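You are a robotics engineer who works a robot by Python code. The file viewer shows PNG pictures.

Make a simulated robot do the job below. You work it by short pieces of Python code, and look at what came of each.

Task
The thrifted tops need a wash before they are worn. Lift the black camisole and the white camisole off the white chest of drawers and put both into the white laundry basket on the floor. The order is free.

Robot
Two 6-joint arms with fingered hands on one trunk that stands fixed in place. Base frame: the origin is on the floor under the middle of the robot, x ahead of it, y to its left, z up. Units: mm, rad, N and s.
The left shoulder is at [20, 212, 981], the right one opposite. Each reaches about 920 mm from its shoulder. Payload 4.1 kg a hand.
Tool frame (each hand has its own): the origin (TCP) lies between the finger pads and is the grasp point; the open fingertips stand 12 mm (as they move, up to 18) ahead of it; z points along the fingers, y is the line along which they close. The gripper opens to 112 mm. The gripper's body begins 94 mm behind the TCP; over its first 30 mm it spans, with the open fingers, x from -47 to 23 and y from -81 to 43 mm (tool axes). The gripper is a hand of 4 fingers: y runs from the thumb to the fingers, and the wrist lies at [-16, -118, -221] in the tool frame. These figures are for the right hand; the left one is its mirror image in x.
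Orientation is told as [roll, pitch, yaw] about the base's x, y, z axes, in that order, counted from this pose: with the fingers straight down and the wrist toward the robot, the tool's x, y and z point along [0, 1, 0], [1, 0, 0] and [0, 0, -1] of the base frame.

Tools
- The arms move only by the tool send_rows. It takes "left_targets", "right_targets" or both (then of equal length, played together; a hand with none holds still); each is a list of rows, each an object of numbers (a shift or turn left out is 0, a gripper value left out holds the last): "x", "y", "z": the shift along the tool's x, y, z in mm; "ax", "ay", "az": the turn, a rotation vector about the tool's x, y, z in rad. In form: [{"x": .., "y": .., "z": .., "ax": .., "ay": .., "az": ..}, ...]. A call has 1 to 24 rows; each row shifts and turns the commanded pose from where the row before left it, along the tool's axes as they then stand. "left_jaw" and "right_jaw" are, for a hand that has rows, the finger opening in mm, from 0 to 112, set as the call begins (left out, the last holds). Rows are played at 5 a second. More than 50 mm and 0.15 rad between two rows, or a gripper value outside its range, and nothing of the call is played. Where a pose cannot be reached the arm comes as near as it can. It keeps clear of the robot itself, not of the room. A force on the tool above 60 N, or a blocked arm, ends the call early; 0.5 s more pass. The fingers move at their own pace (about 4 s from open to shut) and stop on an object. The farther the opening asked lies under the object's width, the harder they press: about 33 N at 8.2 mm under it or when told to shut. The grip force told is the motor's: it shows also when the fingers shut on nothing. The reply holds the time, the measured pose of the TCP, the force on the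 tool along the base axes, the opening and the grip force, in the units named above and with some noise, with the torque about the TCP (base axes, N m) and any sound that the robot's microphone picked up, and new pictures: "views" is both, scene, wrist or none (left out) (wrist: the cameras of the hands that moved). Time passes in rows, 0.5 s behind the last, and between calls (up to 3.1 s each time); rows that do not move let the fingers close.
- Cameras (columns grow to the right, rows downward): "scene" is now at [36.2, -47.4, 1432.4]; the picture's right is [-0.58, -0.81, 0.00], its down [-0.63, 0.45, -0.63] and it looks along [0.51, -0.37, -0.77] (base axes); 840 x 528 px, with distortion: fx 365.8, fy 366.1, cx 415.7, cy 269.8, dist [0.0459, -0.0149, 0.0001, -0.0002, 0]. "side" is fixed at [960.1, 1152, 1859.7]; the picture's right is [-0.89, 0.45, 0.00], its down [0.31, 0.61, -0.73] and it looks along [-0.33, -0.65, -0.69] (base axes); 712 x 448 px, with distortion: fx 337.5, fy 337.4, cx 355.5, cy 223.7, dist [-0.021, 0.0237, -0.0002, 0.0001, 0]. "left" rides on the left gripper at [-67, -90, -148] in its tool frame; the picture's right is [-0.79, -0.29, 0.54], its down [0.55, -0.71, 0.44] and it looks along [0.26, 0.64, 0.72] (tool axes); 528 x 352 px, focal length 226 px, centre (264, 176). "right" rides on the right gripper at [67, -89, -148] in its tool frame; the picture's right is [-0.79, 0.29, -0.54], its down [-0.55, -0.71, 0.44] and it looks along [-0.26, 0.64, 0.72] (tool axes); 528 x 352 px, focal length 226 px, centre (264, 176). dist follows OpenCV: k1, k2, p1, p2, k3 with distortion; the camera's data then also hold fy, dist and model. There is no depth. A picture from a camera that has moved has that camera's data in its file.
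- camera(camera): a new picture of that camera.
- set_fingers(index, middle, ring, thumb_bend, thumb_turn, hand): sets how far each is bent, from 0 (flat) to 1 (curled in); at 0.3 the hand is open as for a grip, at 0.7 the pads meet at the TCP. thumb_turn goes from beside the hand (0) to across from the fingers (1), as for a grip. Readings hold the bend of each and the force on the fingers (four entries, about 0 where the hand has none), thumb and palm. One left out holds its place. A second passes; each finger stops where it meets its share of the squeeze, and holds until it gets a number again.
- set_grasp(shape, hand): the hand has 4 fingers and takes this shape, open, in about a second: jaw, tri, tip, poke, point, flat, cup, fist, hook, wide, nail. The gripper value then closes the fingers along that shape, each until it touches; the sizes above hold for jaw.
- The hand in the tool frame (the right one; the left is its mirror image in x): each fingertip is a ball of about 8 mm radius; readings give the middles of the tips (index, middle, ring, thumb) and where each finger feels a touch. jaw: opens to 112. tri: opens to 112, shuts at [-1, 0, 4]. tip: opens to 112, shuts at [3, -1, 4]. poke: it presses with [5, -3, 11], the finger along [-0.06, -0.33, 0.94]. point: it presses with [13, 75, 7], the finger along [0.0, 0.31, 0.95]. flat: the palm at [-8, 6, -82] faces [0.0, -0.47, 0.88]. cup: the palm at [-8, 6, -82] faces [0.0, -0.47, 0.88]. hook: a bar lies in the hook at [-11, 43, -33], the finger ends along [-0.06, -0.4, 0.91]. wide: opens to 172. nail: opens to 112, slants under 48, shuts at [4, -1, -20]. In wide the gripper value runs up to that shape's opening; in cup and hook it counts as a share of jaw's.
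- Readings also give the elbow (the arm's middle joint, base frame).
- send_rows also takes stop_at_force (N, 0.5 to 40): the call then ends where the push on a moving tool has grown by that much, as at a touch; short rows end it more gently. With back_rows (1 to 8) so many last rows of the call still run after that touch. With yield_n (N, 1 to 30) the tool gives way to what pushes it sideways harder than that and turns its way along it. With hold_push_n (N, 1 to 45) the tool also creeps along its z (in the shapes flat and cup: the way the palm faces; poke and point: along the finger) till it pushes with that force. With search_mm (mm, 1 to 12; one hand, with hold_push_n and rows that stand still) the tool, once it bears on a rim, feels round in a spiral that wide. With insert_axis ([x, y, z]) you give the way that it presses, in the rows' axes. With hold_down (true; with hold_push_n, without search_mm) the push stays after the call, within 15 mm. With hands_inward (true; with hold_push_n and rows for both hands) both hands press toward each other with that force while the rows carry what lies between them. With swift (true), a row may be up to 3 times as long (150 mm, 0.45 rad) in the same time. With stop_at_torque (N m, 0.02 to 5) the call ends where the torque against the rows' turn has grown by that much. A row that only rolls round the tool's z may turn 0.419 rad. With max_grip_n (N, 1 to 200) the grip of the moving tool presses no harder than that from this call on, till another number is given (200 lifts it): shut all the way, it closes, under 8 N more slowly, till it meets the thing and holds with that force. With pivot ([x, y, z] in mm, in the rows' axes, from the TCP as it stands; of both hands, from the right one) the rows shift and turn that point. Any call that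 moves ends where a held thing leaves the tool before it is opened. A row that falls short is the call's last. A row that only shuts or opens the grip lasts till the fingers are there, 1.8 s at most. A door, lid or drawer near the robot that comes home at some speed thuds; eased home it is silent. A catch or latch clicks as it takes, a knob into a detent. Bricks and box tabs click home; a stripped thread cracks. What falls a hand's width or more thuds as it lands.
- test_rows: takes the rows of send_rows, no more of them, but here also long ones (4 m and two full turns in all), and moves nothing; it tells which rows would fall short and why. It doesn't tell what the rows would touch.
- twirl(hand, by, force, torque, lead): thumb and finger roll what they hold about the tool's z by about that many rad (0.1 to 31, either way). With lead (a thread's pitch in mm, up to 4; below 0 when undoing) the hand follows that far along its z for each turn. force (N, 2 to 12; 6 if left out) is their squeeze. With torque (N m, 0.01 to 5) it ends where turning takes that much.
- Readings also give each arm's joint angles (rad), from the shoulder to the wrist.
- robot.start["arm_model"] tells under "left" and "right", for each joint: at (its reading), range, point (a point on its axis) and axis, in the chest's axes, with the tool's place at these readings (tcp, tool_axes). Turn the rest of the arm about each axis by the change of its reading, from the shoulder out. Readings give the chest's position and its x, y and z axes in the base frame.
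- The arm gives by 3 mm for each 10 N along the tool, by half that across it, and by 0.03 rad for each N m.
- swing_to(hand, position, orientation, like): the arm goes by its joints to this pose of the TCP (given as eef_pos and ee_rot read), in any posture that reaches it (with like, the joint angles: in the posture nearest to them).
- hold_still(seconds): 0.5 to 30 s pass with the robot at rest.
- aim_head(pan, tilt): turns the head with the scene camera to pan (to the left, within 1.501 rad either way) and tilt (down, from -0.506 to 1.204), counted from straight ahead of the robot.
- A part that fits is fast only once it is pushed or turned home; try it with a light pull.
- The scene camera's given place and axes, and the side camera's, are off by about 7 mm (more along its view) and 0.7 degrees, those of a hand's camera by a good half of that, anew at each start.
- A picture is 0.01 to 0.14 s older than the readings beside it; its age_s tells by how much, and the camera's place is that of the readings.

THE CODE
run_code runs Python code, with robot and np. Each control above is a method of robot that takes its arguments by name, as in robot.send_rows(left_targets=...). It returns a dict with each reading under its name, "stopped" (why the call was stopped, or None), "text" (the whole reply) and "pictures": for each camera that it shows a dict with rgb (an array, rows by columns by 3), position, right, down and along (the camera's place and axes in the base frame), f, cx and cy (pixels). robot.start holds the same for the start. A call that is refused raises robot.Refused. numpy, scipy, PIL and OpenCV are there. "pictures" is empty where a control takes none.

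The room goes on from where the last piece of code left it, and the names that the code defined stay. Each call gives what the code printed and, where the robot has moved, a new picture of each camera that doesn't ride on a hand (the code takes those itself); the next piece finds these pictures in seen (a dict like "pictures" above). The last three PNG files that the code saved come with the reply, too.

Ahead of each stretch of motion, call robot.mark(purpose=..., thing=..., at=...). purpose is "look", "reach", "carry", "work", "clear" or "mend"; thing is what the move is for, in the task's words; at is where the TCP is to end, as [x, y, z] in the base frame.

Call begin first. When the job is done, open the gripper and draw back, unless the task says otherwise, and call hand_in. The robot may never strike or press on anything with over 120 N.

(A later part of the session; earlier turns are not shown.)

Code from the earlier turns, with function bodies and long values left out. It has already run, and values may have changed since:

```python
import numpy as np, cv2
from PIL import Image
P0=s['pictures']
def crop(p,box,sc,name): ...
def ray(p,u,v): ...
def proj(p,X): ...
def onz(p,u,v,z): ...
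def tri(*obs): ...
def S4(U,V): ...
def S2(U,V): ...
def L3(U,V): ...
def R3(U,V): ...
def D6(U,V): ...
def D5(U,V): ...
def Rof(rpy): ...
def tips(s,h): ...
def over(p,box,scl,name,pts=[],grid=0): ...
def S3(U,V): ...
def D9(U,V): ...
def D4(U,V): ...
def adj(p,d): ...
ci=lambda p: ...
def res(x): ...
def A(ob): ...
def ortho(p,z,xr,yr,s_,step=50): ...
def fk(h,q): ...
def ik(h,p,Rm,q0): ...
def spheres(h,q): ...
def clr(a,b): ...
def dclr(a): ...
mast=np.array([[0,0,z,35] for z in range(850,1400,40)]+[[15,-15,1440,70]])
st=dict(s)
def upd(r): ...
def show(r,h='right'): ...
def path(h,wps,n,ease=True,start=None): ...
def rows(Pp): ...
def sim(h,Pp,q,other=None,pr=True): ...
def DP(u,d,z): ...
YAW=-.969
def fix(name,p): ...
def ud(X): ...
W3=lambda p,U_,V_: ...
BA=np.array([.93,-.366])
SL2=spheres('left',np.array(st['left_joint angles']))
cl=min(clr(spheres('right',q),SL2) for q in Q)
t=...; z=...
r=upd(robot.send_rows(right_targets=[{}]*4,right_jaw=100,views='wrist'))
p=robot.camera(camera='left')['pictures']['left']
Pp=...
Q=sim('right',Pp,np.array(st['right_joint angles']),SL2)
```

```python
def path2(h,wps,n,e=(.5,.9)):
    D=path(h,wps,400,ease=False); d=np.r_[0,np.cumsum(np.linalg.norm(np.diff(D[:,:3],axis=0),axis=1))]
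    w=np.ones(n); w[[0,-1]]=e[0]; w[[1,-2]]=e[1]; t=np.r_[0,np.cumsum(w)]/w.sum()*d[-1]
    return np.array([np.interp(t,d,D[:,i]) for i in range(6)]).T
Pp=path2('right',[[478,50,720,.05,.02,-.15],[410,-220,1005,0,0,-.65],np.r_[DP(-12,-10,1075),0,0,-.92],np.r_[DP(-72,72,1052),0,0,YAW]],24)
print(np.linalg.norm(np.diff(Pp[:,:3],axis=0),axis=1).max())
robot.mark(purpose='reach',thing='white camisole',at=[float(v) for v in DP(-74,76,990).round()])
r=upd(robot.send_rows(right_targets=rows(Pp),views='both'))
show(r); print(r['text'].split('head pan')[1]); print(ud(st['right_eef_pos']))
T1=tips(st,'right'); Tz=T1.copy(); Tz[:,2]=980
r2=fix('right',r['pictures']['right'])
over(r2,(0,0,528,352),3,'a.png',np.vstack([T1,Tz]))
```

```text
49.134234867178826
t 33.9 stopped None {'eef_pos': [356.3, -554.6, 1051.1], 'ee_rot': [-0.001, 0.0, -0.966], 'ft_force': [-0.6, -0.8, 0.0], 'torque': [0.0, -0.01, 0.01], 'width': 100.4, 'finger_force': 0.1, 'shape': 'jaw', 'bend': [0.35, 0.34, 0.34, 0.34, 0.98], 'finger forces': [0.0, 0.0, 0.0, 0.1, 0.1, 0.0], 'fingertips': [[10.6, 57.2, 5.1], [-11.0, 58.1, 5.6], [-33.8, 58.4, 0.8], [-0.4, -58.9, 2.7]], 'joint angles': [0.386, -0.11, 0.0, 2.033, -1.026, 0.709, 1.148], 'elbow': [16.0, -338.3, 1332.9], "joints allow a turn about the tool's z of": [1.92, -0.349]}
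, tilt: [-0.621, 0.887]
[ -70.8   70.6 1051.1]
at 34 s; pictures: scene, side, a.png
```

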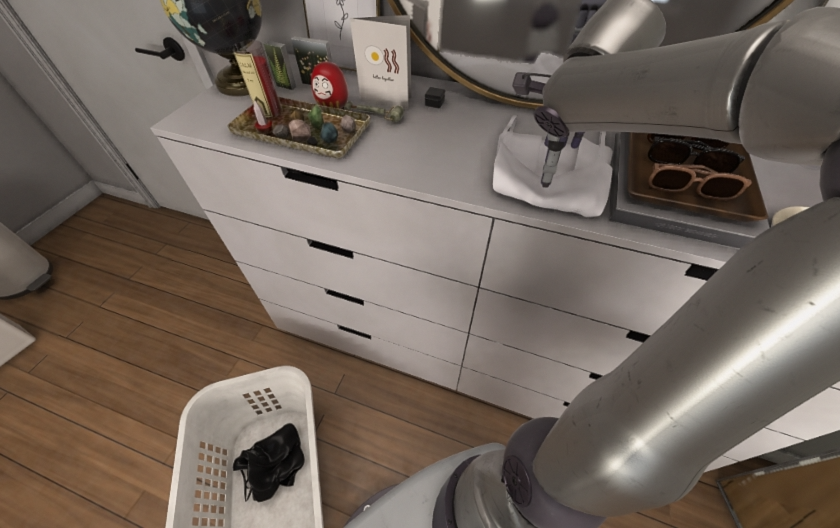

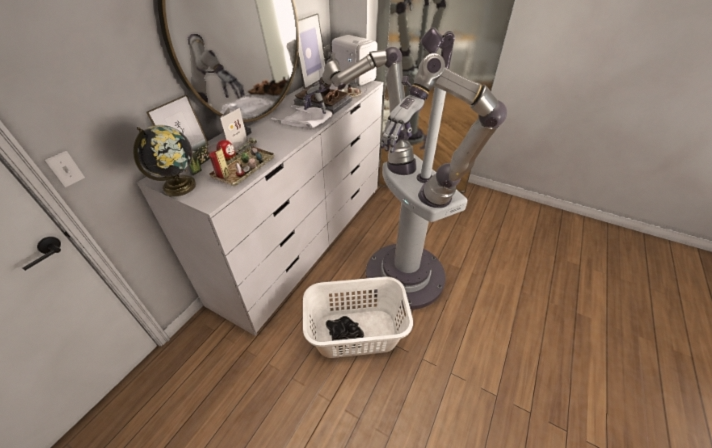

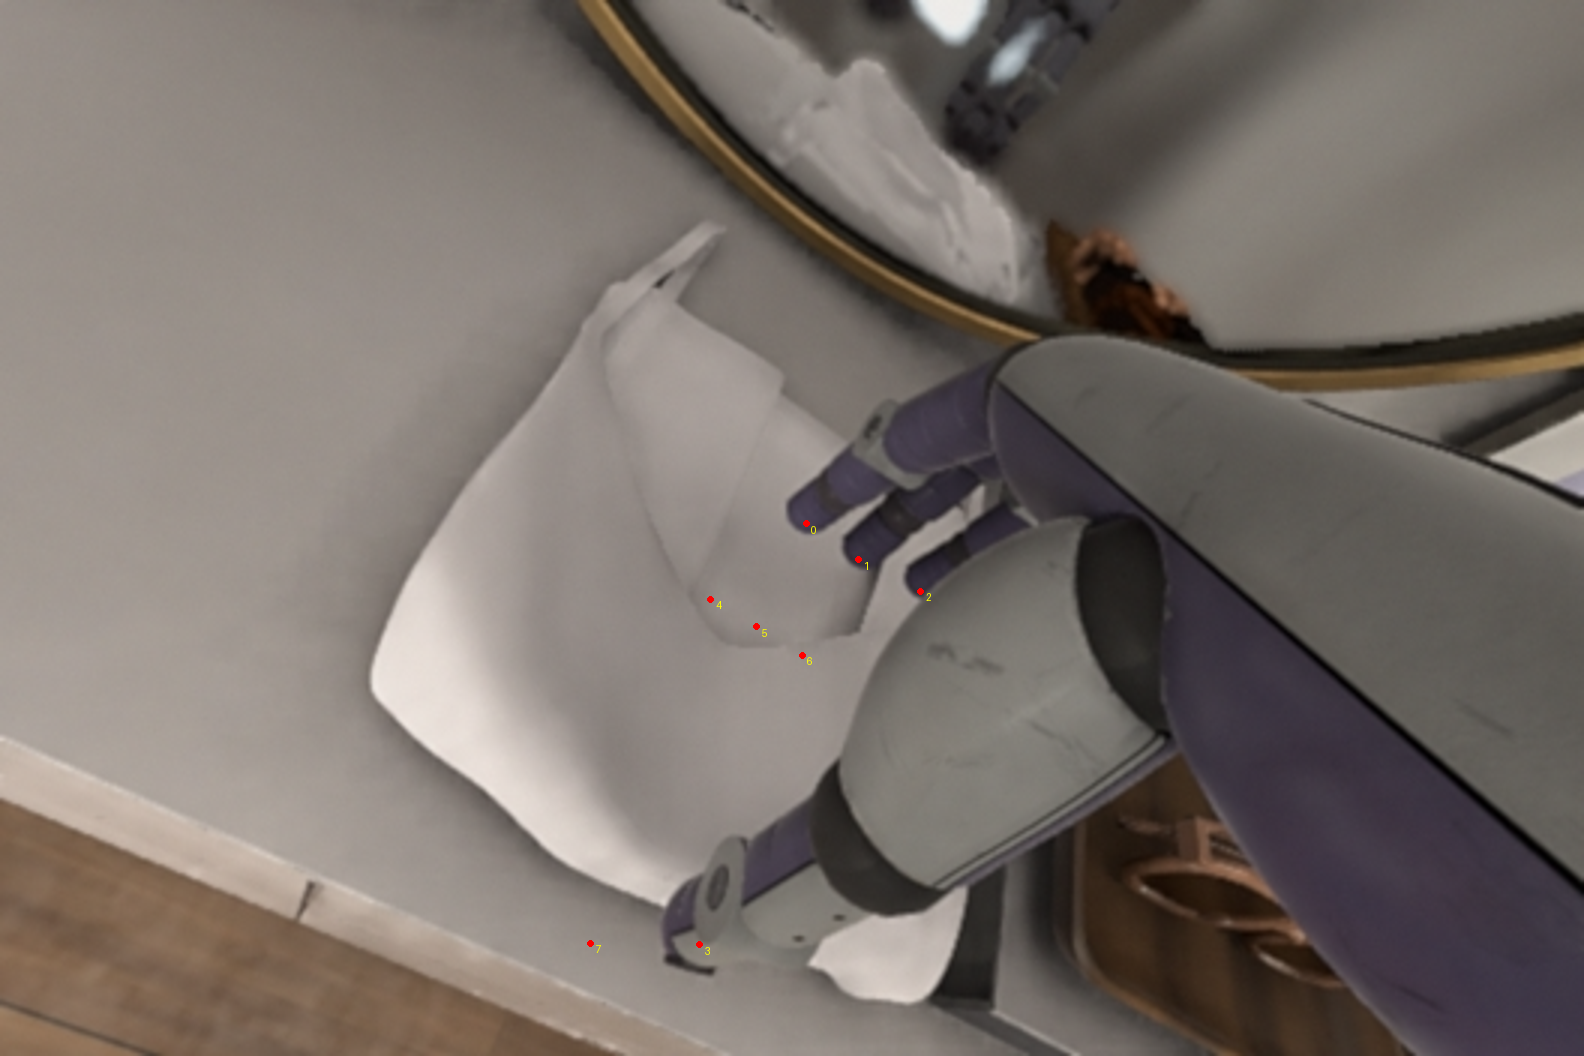

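```python
r=upd(robot.send_rows(right_targets=[dict(x=-2,y=3,z=12),dict(y=2,z=12),dict(z=12),dict(z=10)]+[dict(z=4)]*6,stop_at_force=4))
show(r); print(ud(st['right_eef_pos']))
assert st['right_eef_pos'][2]<996
r=upd(robot.send_rows(right_targets=[{}]*6,right_jaw=0,hold_push_n=3,views='wrist'))
show(r); print(r['text'].split('head pan')[1])
crop(r['pictures']['right'],(0,0,528,352),2,'a.png')
```

```text
t 37.4 stopped stopped in row 10 (right hand): the force on the tool changed by as much as was asked; the commanded pose now lies on the row's line, as far along as the tool got {'eef_pos': [358.4, -561.6, 990.0], 'ee_rot': [-0.002, -0.007, -0.965], 'ft_force': [-1.1, 1.0, 1.3], 'torque': [-0.02, -0.03, 0.0], 'width': 100.8, 'finger_force': 0.0, 'shape': 'jaw', 'bend': [0.34, 0.34, 0.34, 0.35, 0.98], 'finger forces': [0.0, 0.0, 0.0, 0.1, 0.1, 0.1], 'fingertips': [[11.5, 57.8, 5.6], [-11.0, 58.1, 5.6], [-33.8, 58.4, 0.8], [-0.4, -58.9, 2.7]], 'joint angles': [0.518, -0.052, 0.0, 2.189, -1.309, 0.513, 1.417], 'elbow': [34.7, -349.0, 1330.1], "joints allow a turn about the tool's z of": [2.269, -0.175]}
[-73.   77.5 990. ]
t 43.2 stopped None {'eef_pos': [360.5, -561.8, 991.2], 'ee_rot': [-0.003, -0.005, -0.964], 'ft_force': [-0.9, 1.1, 3.3], 'mean force': [0.0, 0.19, 2.71], 'torque': [-0.01, -0.01, 0.03], 'width': 0.0, 'finger_force': 33.4, 'shape': 'jaw', 'bend': [0.7, 0.72, 0.72, 0.67, 1.0], 'finger forces': [0.0, 0.1, 0.0, 0.0, 0.0, 0.1], 'fingertips': [[5.9, 4.5, 5.3], [-11.4, 2.2, 4.0], [-29.7, 1.6, 0.0], [1.2, -13.4, 2.4]], 'joint angles': [0.511, -0.052, 0.0, 2.182, -1.29, 0.522, 1.4], 'elbow': [34.7, -349.0, 1330.1], "joints allow a turn about the tool's z of": [2.269, -0.175]}
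, tilt: [-0.621, 0.887]
at 43 s; pictures: scene, side, a.png
```

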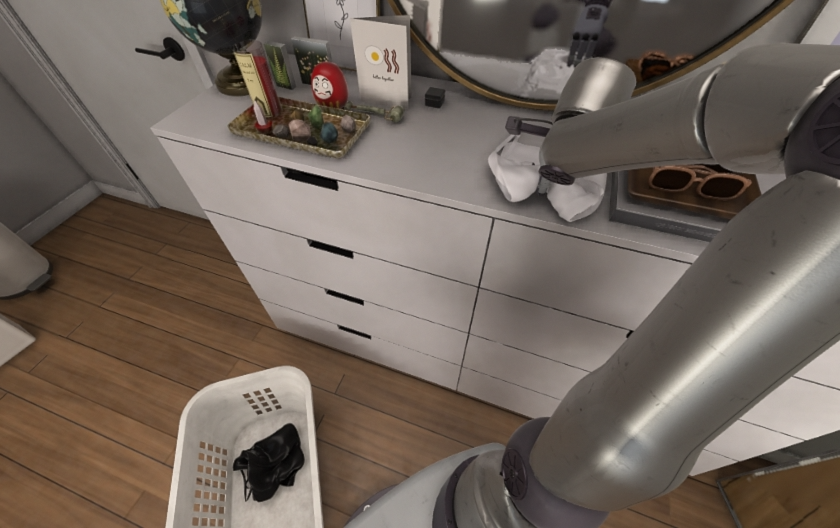

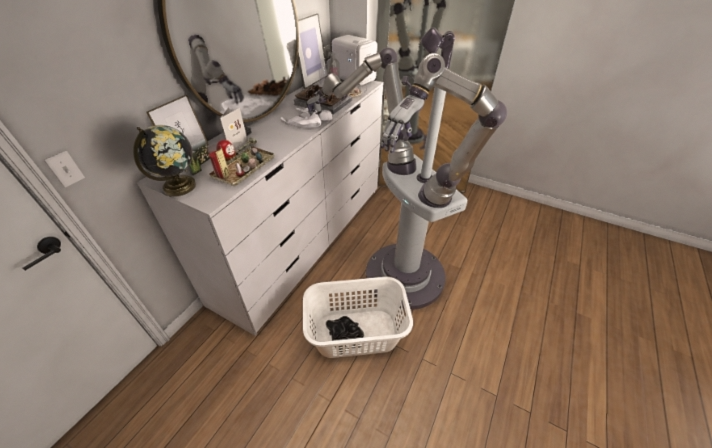

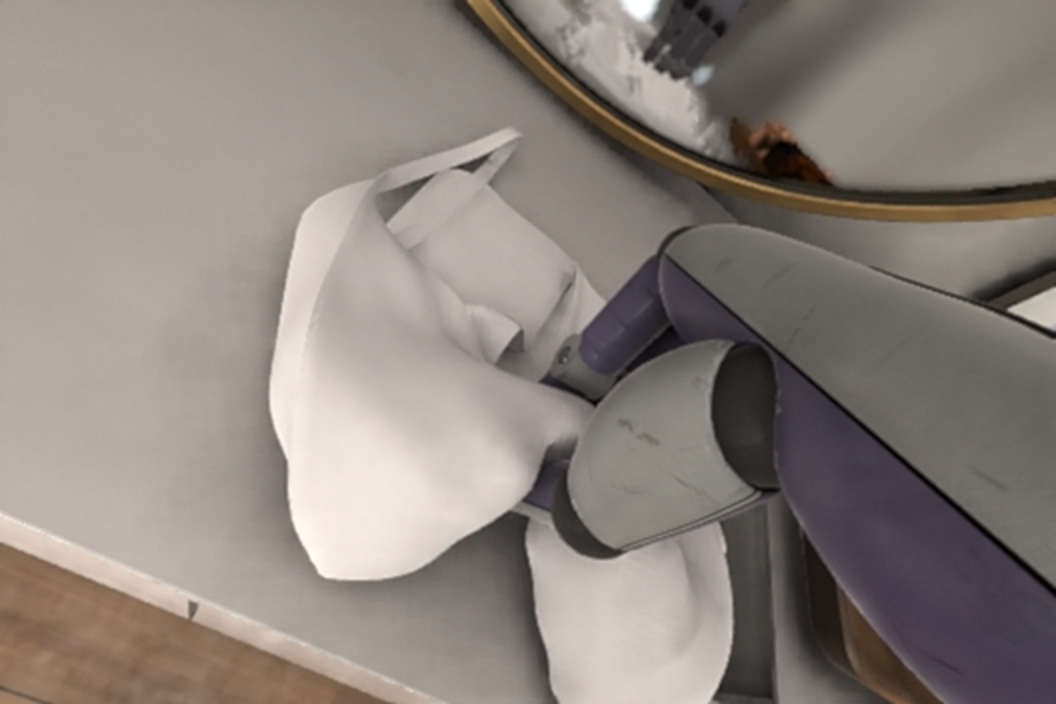

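```python
robot.mark(purpose='carry',thing='white camisole',at=[440,240,390])
Pp=path('right',[np.r_[DP(-45,66,1120),0,0,YAW],np.r_[DP(0,20,1260),0,0,-.92]],12)
r=upd(robot.send_rows(right_targets=rows(Pp),views='wrist'))
show(r); print(r['text'].split('head pan')[1])
crop(r['pictures']['right'],(0,0,528,352),2,'a.png')
p=robot.camera(camera='side')['pictures']['side']; crop(p,(200,20,400,180),5,'b.png')
```

```text
t 46.1 stopped None {'eef_pos': [382.4, -474.0, 1260.6], 'ee_rot': [-0.001, 0.008, -0.924], 'ft_force': [0.1, 0.4, -0.3], 'torque': [0.0, -0.02, 0.02], 'width': 0.0, 'finger_force': 33.1, 'shape': 'jaw', 'bend': [0.69, 0.72, 0.72, 0.67, 1.0], 'finger forces': [0.0, 0.1, 0.1, 0.0, 0.0, 0.0], 'fingertips': [[5.9, 4.5, 5.3], [-11.4, 2.2, 4.0], [-29.7, 1.6, 0.0], [1.2, -13.4, 2.4]], 'joint angles': [-0.159, -0.014, 0.0, 1.299, -0.881, 1.506, 0.902], 'elbow': [49.6, -334.8, 1329.6], "joints allow a turn about the tool's z of": [0.698, -1.396]}
, tilt: [-0.621, 0.887]
at 46 s; pictures: scene, side, a.png, b.png
```

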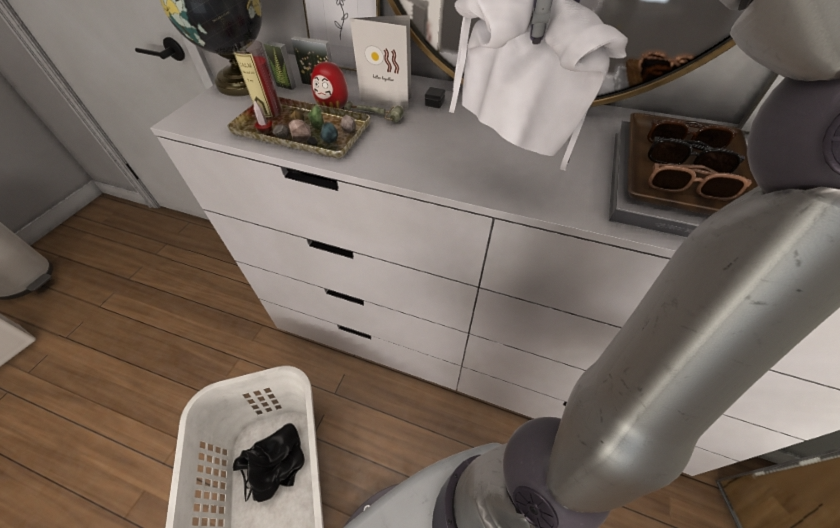

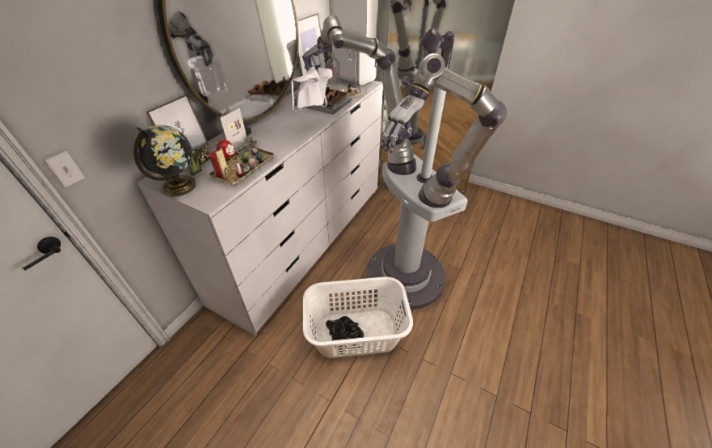

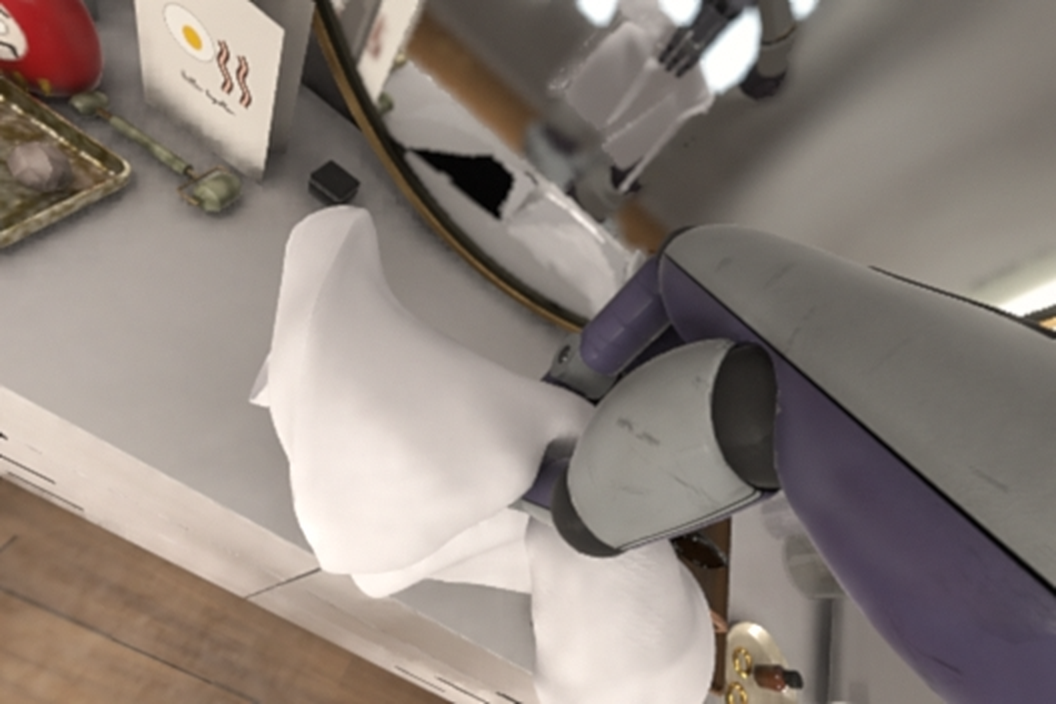

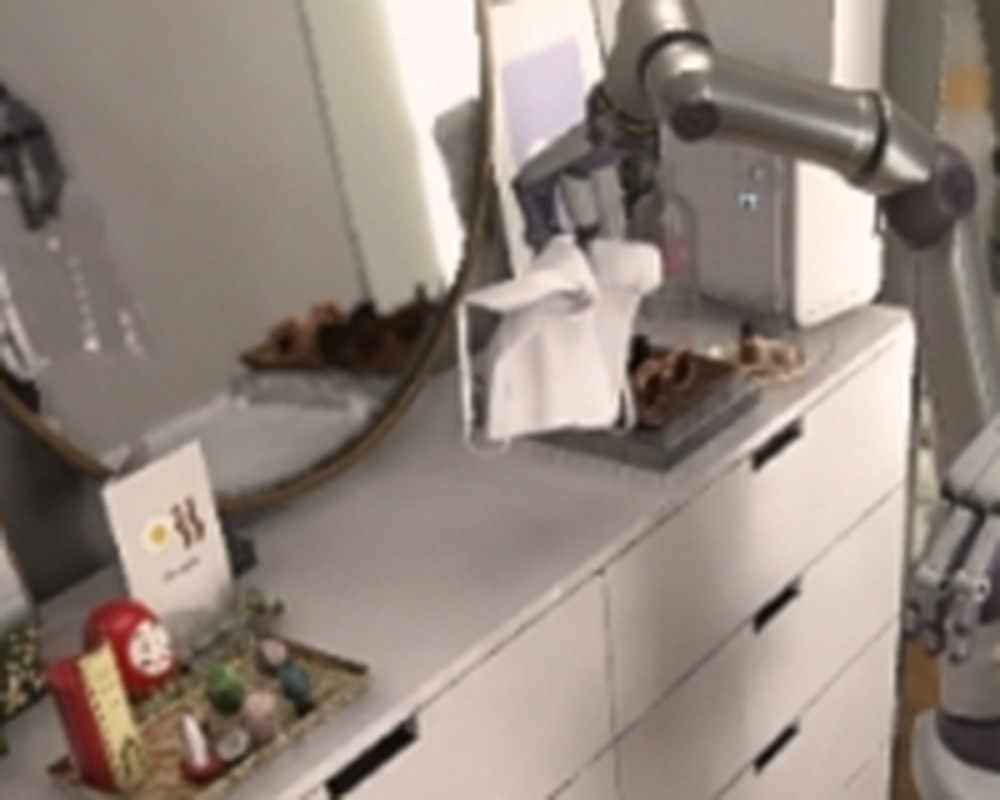

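```python
Pp=path2('right',[[405,-230,1215,0,0,-.6],[435,20,975,0,0,-.2],[445,190,720,.06,.03,.12],[447,232,580,.1,.06,.22]],24,e=(.45,.85))
print(np.linalg.norm(np.diff(Pp[:,:3],axis=0),axis=1).round(1))
if np.linalg.norm(np.diff(Pp[:,:3],axis=0),axis=1).max()>49.9:
    Pp=path2('right',[[405,-230,1210,0,0,-.6],[435,15,975,0,0,-.2],[445,185,730,.06,.03,.12],[447,230,600,.1,.06,.22]],24,e=(.5,.9))
Q=sim('right',Pp,np.array(st['right_joint angles']),SL2,pr=False)
cl=min(clr(spheres('right',q),SL2) for q in Q); print('clear',cl,min(clr(spheres('right',q),mast) for q in Q), np.abs(np.diff(Q,axis=0)).max(), np.max(Q,axis=0))
t=robot.test_rows(right_targets=rows(Pp))['text']; print(t)
assert cl>100 and t.startswith('every')
r=upd(robot.send_rows(right_targets=rows(Pp),views='wrist'))
show(r); print(r['text'].split('head pan')[1])
crop(r['pictures']['right'],(0,0,528,352),2,'a.png')
p=robot.camera(camera='side')['pictures']['side']; crop(p,(260,160,480,380),4,'b.png')
p=robot.camera(camera='left')['pictures']['left']; crop(p,(300,150,528,352),4,'c.png')
```

```text
[21.  39.7 46.8 46.8 46.8 46.8 46.7 46.7 46.7 46.8 46.8 46.8 46.8 46.8
 46.8 46.8 46.8 46.8 46.8 46.7 46.8 46.8 39.7 21. ]
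clear 166.90213442186501 89.72572517195559 0.14526118648672437 [-0.157  1.511  0.     2.179 -0.88   1.548  2.713]
every row is in reach
right fingertips at the last pose, as now bent (base frame): [[455.0, 239.0, 574.0], [457.0, 222.0, 573.0], [461.0, 204.0, 574.0], [440.0, 230.0, 576.0]]
t 54.7 stopped None {'eef_pos': [453.4, 232.7, 575.3], 'ee_rot': [0.095, 0.063, 0.219], 'ft_force': [0.7, -0.3, -0.4], 'torque': [0.02, -0.02, -0.01], 'width': 0.0, 'finger_force': 32.5, 'shape': 'jaw', 'bend': [0.69, 0.72, 0.72, 0.68, 1.0], 'finger forces': [0.0, 0.0, 0.1, 0.0, 0.0, 0.1], 'fingertips': [[5.9, 4.5, 5.3], [-11.4, 2.2, 4.0], [-27.8, 2.4, 0.1], [2.4, -12.7, 2.7]], 'joint angles': [-0.628, 1.52, 0.0, 1.637, -2.339, 0.571, 2.688], 'elbow': [324.4, 1.4, 1038.3], "joints allow a turn about the tool's z of": [1.222, -0.349]}
, tilt: [-0.621, 0.887]
at 55 s; pictures: scene, side, a.png, b.png, c.png
```

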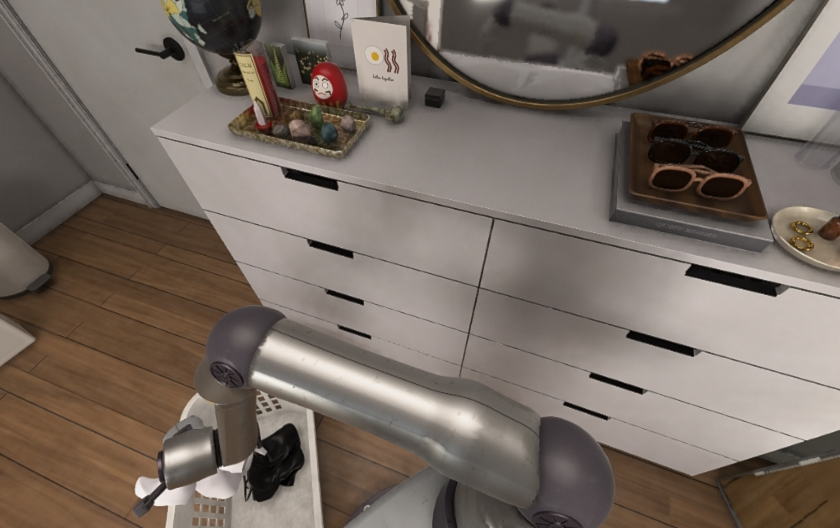

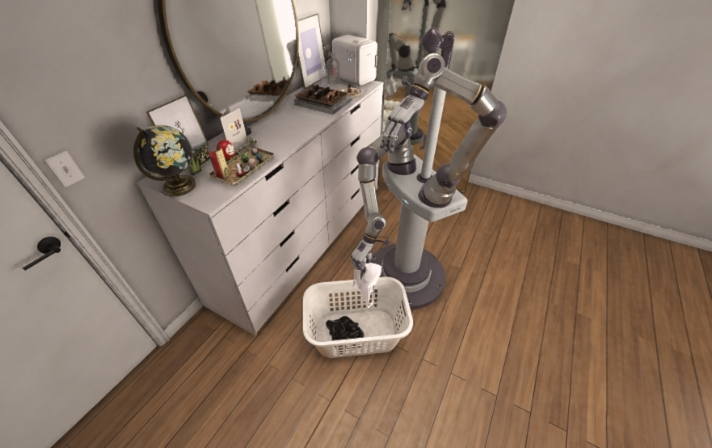

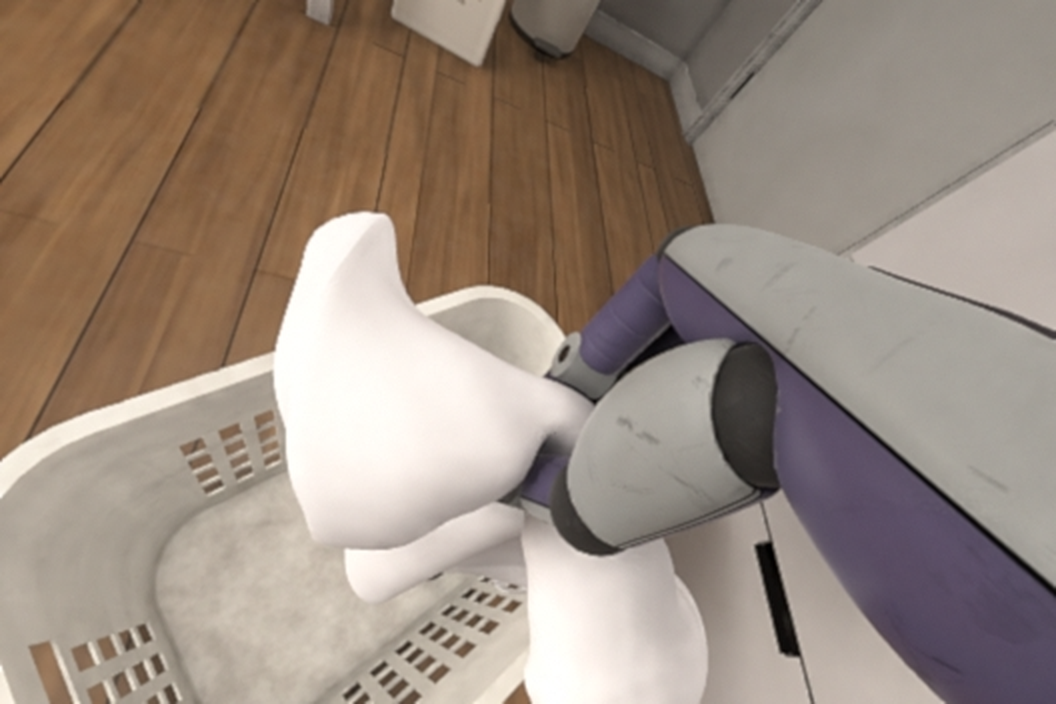

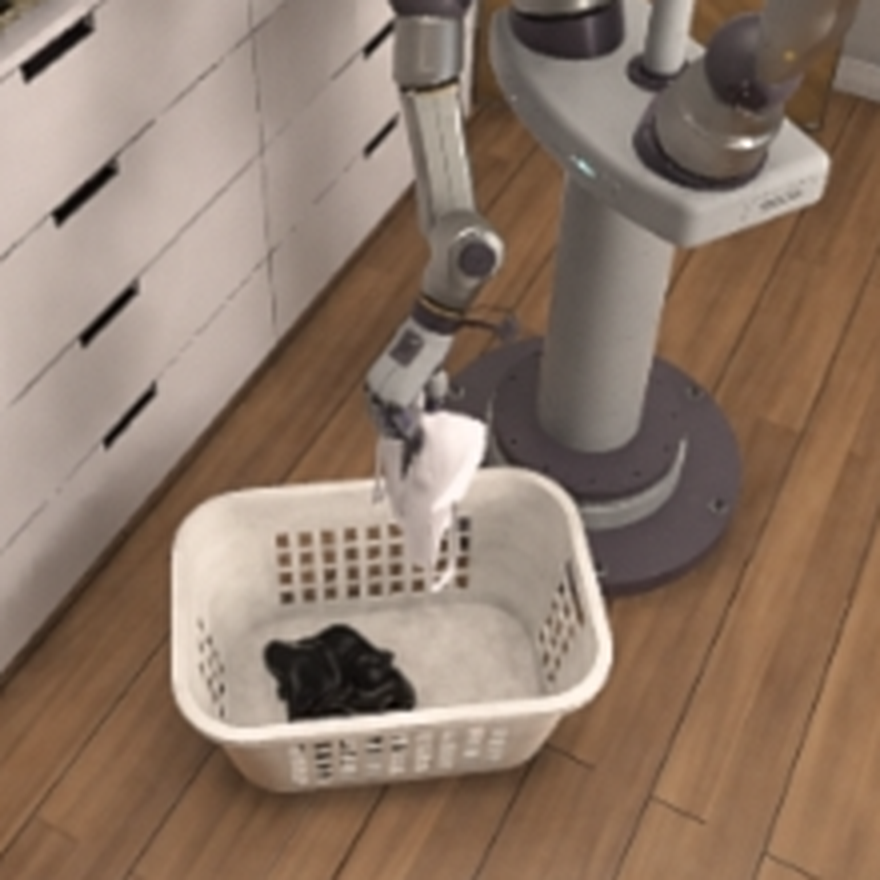

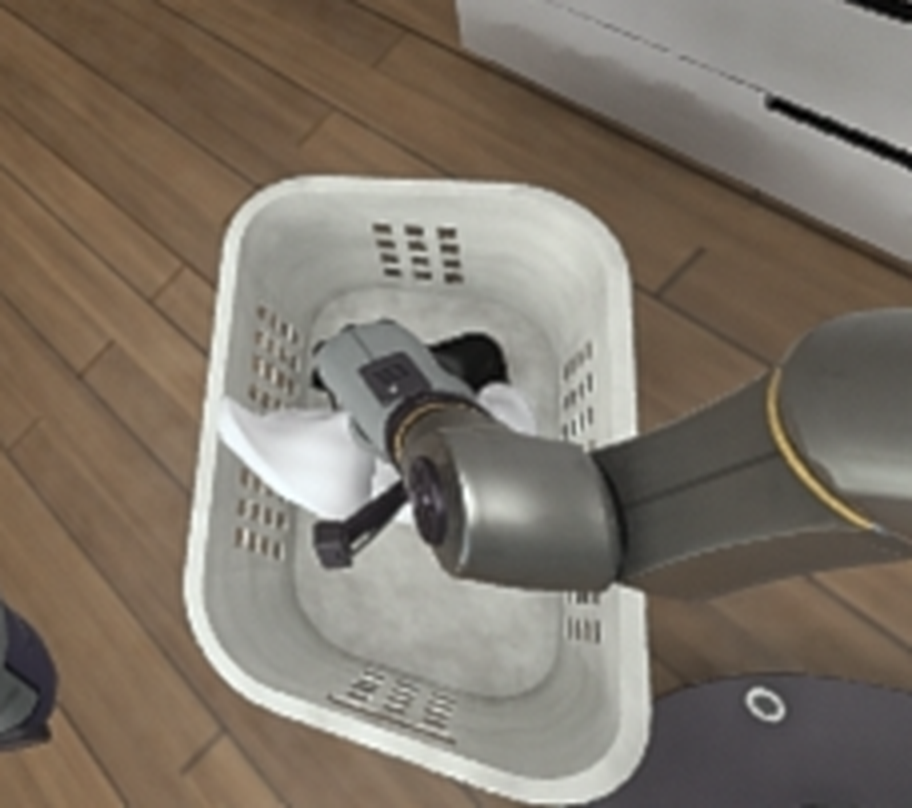

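```python
lp=fix('left',p); rp=fix('right',r['pictures']['right']); sp_=fix('scene',seen['scene'])
BC=np.array([502,232]); BB=np.array([.366,.93])
ab=lambda X:np.array([(np.array(X[:2])-BC)@BA,(np.array(X[:2])-BC)@BB,X[2]]).round()
X,e=tri((lp,300+225/4,150+400/4),(sp_,139,479),(rp,365/2,215/2)); print(X,e,ab(X))
X,e=tri((lp,300+525/4,150+405/4),(sp_,249,466),(rp,703/2,640/2)); print(X,e,ab(X))
print(ab(st['right_eef_pos']))
for z in (380,390,400):
    Pp=path('right',[[445,230,z,.14,.08,.36]],7)
    t=robot.test_rows(right_targets=rows(Pp))['text']; print(z,t[:200],ab(Pp[-1]))
    print(sim('right',Pp,np.array(st['right_joint angles']),pr=False)[-1])
```

```text
[489.9 339.9 579.6] [2.0, 4.5, 6.5] [-51.  96. 580.]
[426.3 141.9 576.8] [26.6, 41.3, 15.5] [ -37. -111.  577.]
[-45. -17. 575.]
380 every row is in reach
right fingertips at the last pose, as now bent (base frame): [[447.0, 237.0, 379.0], [451.0, 220.0, 377.0], [457.0, 204.0, 379.0], [434.0, 227.0, 381.0]] [-52. -23. 380.]
[-0.412  2.046  0.     1.017 -2.63   0.411  2.639]
390 every row is in reach
right fingertips at the last pose, as now bent (base frame): [[447.0, 237.0, 388.0], [451.0, 220.0, 387.0], [457.0, 204.0, 389.0], [434.0, 227.0, 391.0]] [-52. -23. 390.]
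[-0.419  2.012  0.     1.067 -2.639  0.426  2.657]
400 every row is in reach
right fingertips at the last pose, as now bent (base frame): [[447.0, 237.0, 398.0], [451.0, 220.0, 397.0], [457.0, 204.0, 399.0], [434.0, 227.0, 401.0]] [-52. -23. 400.]
[-0.427  1.979  0.     1.113 -2.646  0.438  2.673]
at 56 s; pictures: scene, side
```

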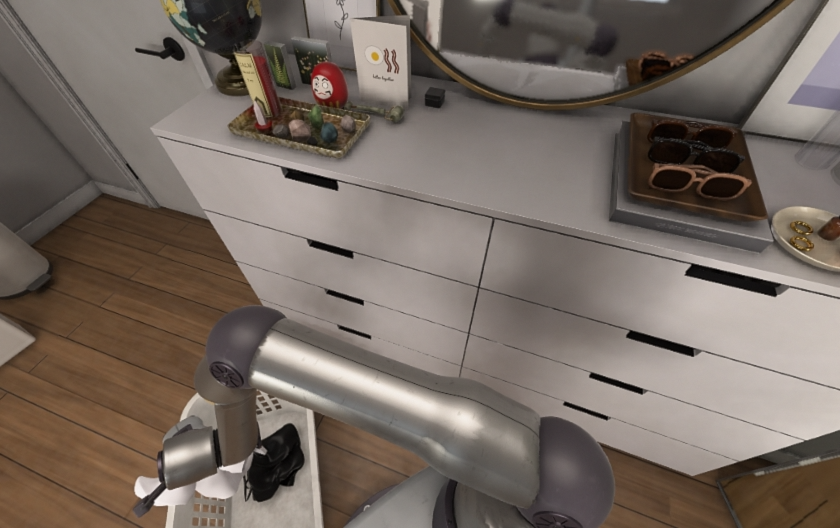

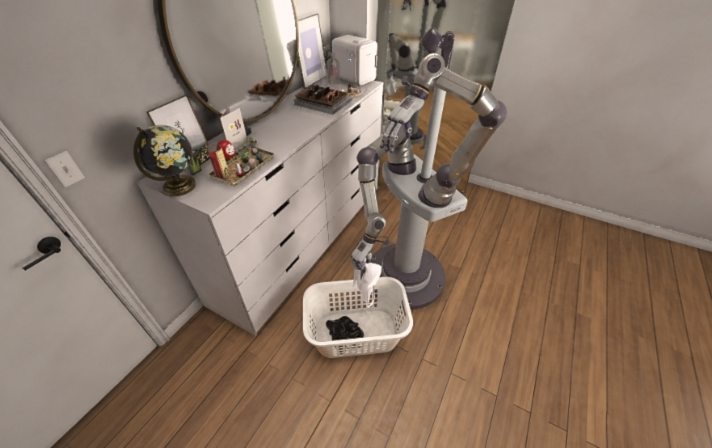

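```python
Pp=path('right',[[443,245,390,.14,.08,.34]],7)
t=robot.test_rows(right_targets=rows(Pp))['text']; assert t.startswith('every'),t
r=upd(robot.send_rows(right_targets=rows(Pp)))
show(r); assert r['stopped'] is None
robot.mark(purpose='clear',thing='white camisole',at=[443,245,390])
r=upd(robot.send_rows(right_targets=[{}]*4,right_jaw=100,views='wrist'))
show(r); print(r['text'].split('head pan')[1])
crop(r['pictures']['right'],(0,0,528,352),2,'a.png')
p=robot.camera(camera='left')['pictures']['left']; crop(p,(300,150,528,352),4,'c.png')
```

```text
t 58.0 stopped None {'eef_pos': [444.7, 246.1, 390.0], 'ee_rot': [0.142, 0.078, 0.337], 'ft_force': [-0.6, -0.1, -0.4], 'torque': [0.03, 0.0, -0.03], 'width': 0.0, 'finger_force': 33.1, 'shape': 'jaw', 'bend': [0.69, 0.72, 0.72, 0.68, 1.0], 'finger forces': [0.0, 0.1, 0.0, 0.0, 0.1, 0.0], 'fingertips': [[5.3, 4.6, 5.3], [-11.4, 2.2, 4.0], [-27.8, 2.4, 0.1], [2.4, -12.7, 2.7]], 'joint angles': [-0.466, 2.032, 0.0, 1.03, -2.553, 0.422, 2.637], 'elbow': [308.2, -11.0, 842.7], "joints allow a turn about the tool's z of": [0.349, -0.175]}
t 59.5 stopped None {'eef_pos': [444.7, 246.3, 390.5], 'ee_rot': [0.143, 0.077, 0.336], 'ft_force': [-0.1, 0.2, 0.1], 'mean force': [-0.12, -0.18, -0.32], 'torque': [-0.02, 0.01, 0.01], 'width': 100.5, 'finger_force': 0.1, 'shape': 'jaw', 'bend': [0.34, 0.34, 0.34, 0.34, 0.98], 'finger forces': [0.1, 0.1, 0.0, 0.1, 0.0, 0.1], 'fingertips': [[11.1, 58.0, 4.0], [-10.8, 57.0, 3.8], [-34.2, 58.5, 0.0], [0.7, -59.3, 3.1]], 'joint angles': [-0.466, 2.03, 0.0, 1.033, -2.559, 0.424, 2.642], 'elbow': [308.2, -11.0, 842.7], "joints allow a turn about the tool's z of": [0.349, -0.175]}
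, tilt: [-0.621, 0.887]
at 60 s; pictures: scene, side, a.png, c.png
```

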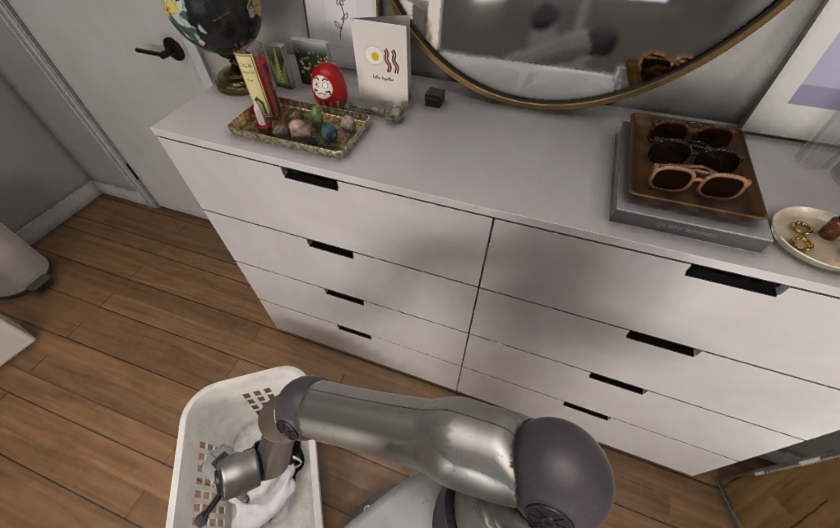

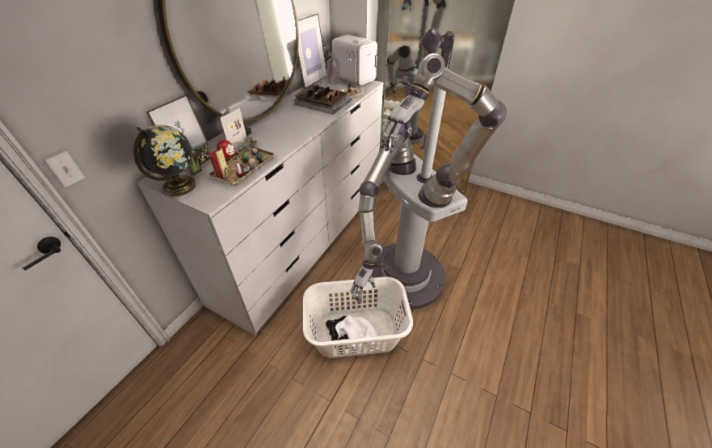

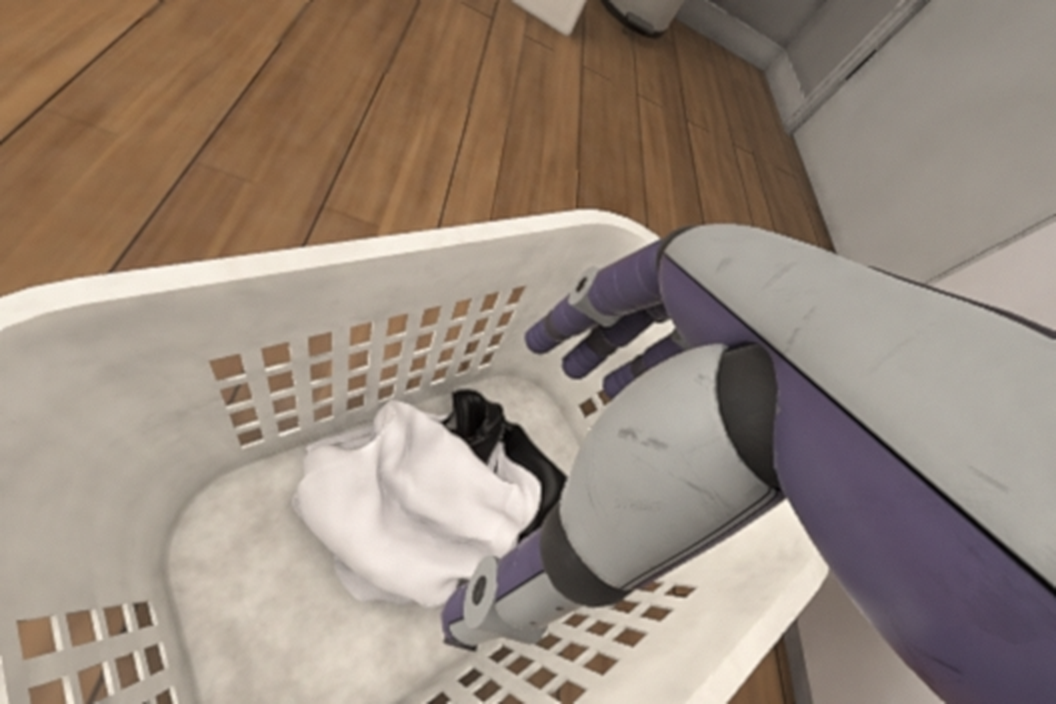

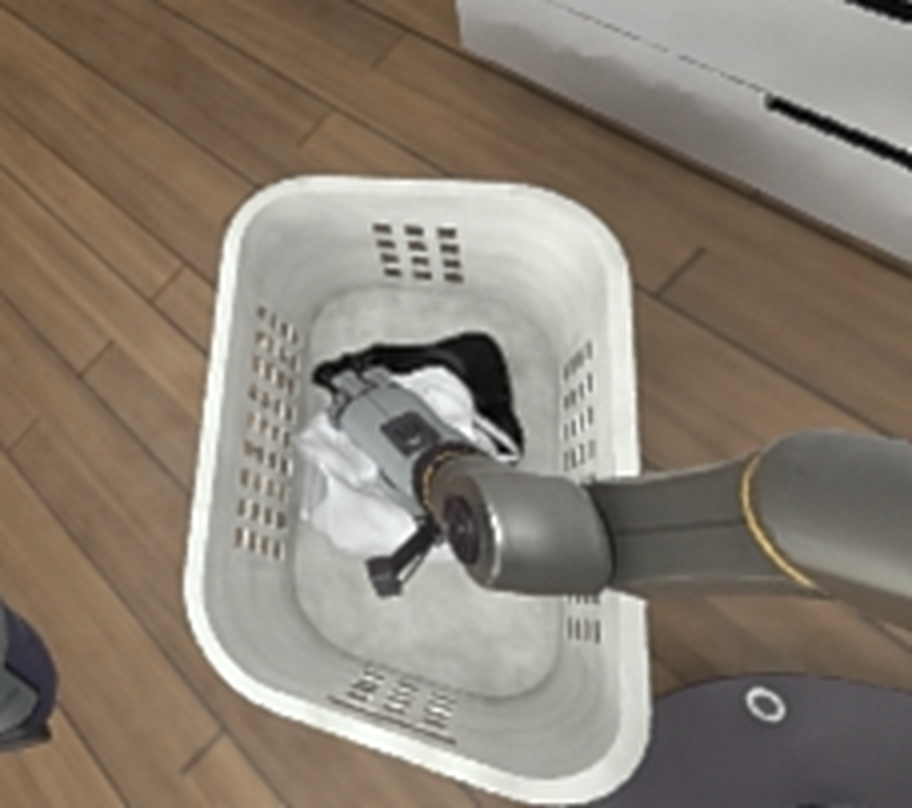

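```python
robot.mark(purpose='clear',thing='white laundry basket',at=[460,100,720])
Pp=path('right',[[460,100,720,.03,.06,-.1]],10)
t=robot.test_rows(right_targets=rows(Pp))['text']; assert t.startswith('every'),t
r=upd(robot.send_rows(right_targets=rows(Pp),right_jaw=112,views='both'))
show(r)
p=robot.camera(camera='left')['pictures']['left']; crop(p,(300,150,528,352),4,'c.png')
a=P0['scene']['rgb'][0:280,200:840]; b=r['pictures']['scene']['rgb'][0:280,200:840]
Image.fromarray(np.vstack([a,b])).resize((1280,1120),Image.LANCZOS).save('a.png')
```

```text
t 62.0 stopped None {'eef_pos': [458.8, 96.9, 722.7], 'ee_rot': [0.033, 0.052, -0.097], 'ft_force': [-0.6, 0.0, -0.5], 'torque': [0.05, 0.02, -0.03], 'width': 107.6, 'finger_force': 0.1, 'shape': 'jaw', 'bend': [0.3, 0.3, 0.3, 0.33, 0.97], 'finger forces': [0.1, 0.0, 0.0, 0.0, 0.0, 0.0], 'fingertips': [[12.1, 63.0, 3.7], [-10.5, 64.4, 3.6], [-34.9, 64.0, -0.9], [0.2, -64.5, 2.3]], 'joint angles': [-0.611, 1.054, 0.0, 2.119, -2.058, 0.709, 2.679], 'elbow': [298.2, -80.3, 1191.5], "joints allow a turn about the tool's z of": [1.92, -0.524]}
at 62 s; pictures: scene, side, c.png, a.png
```

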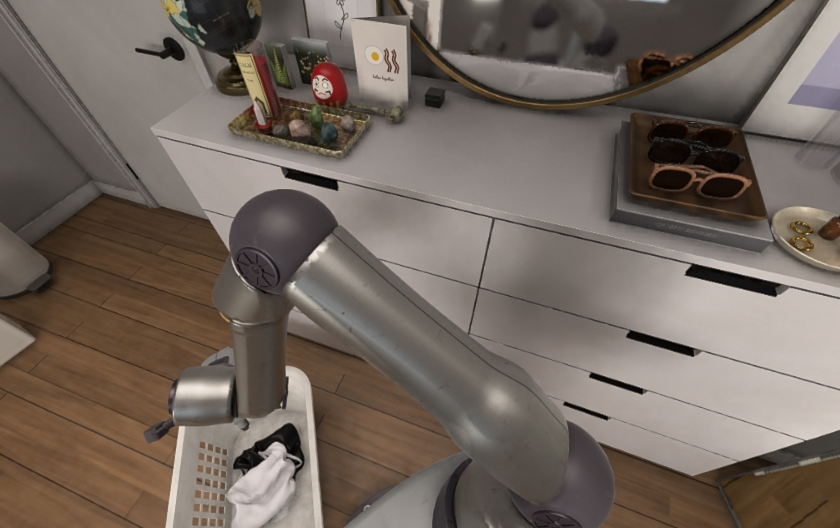

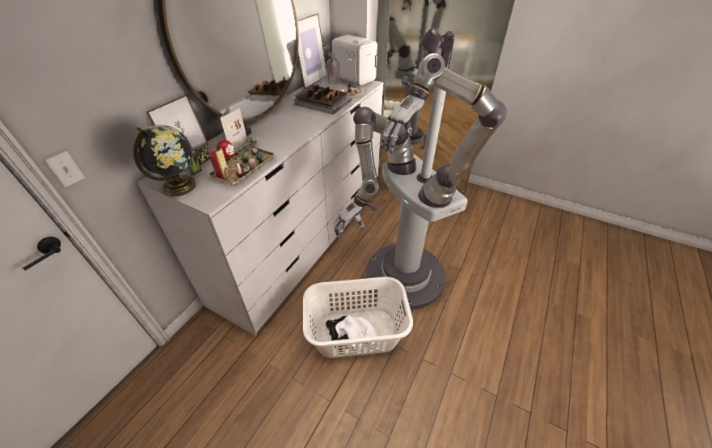

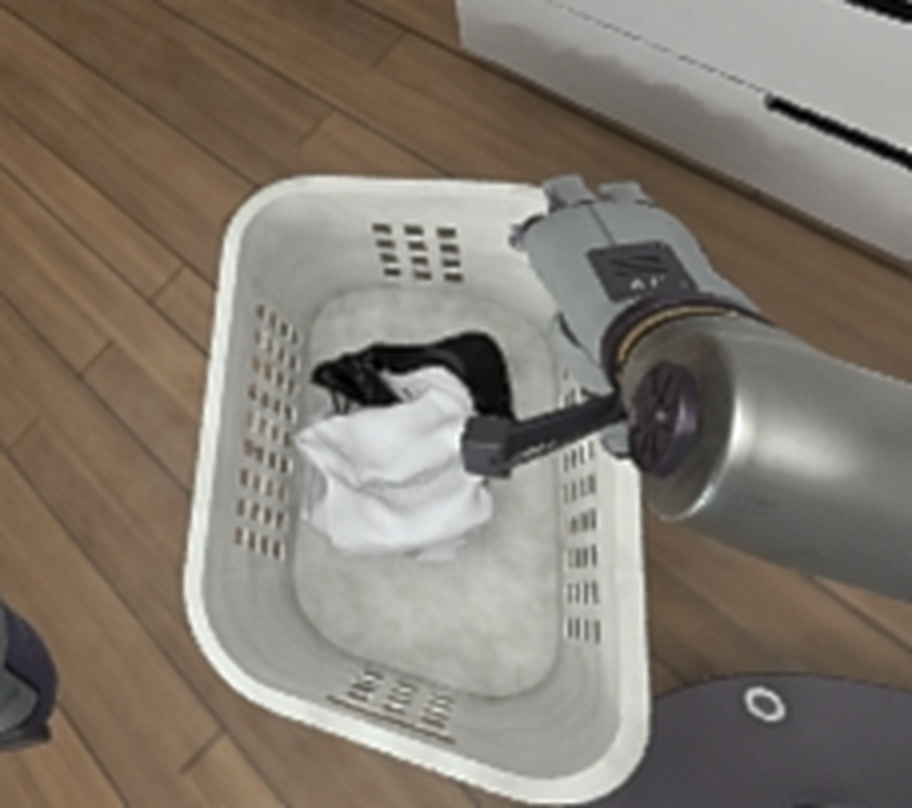

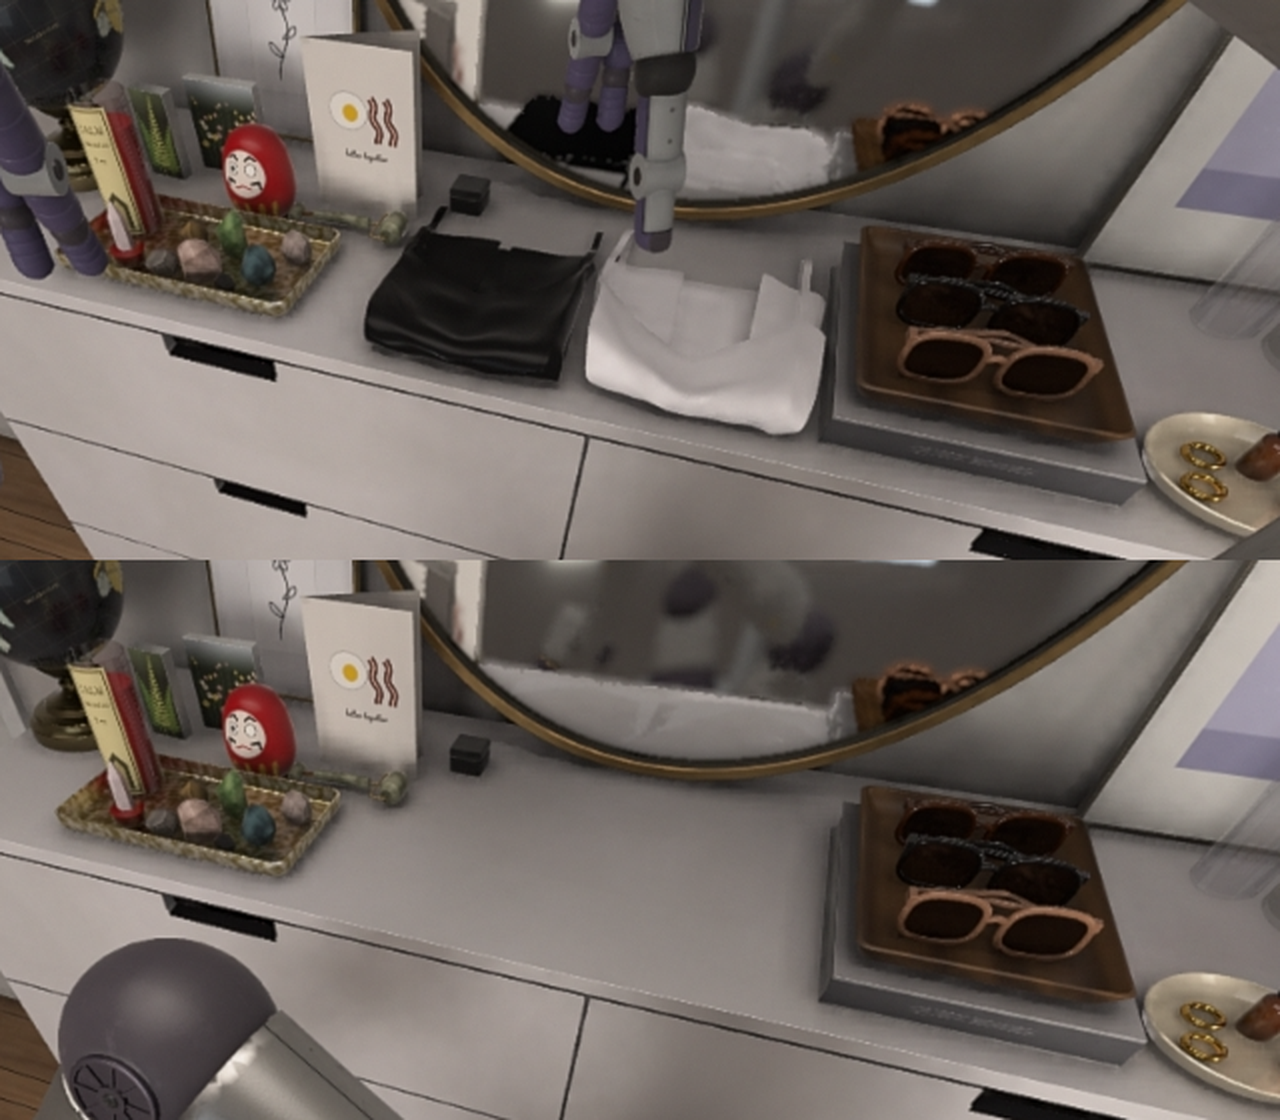

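Request:
hand_in()

```text
Handed in.
```

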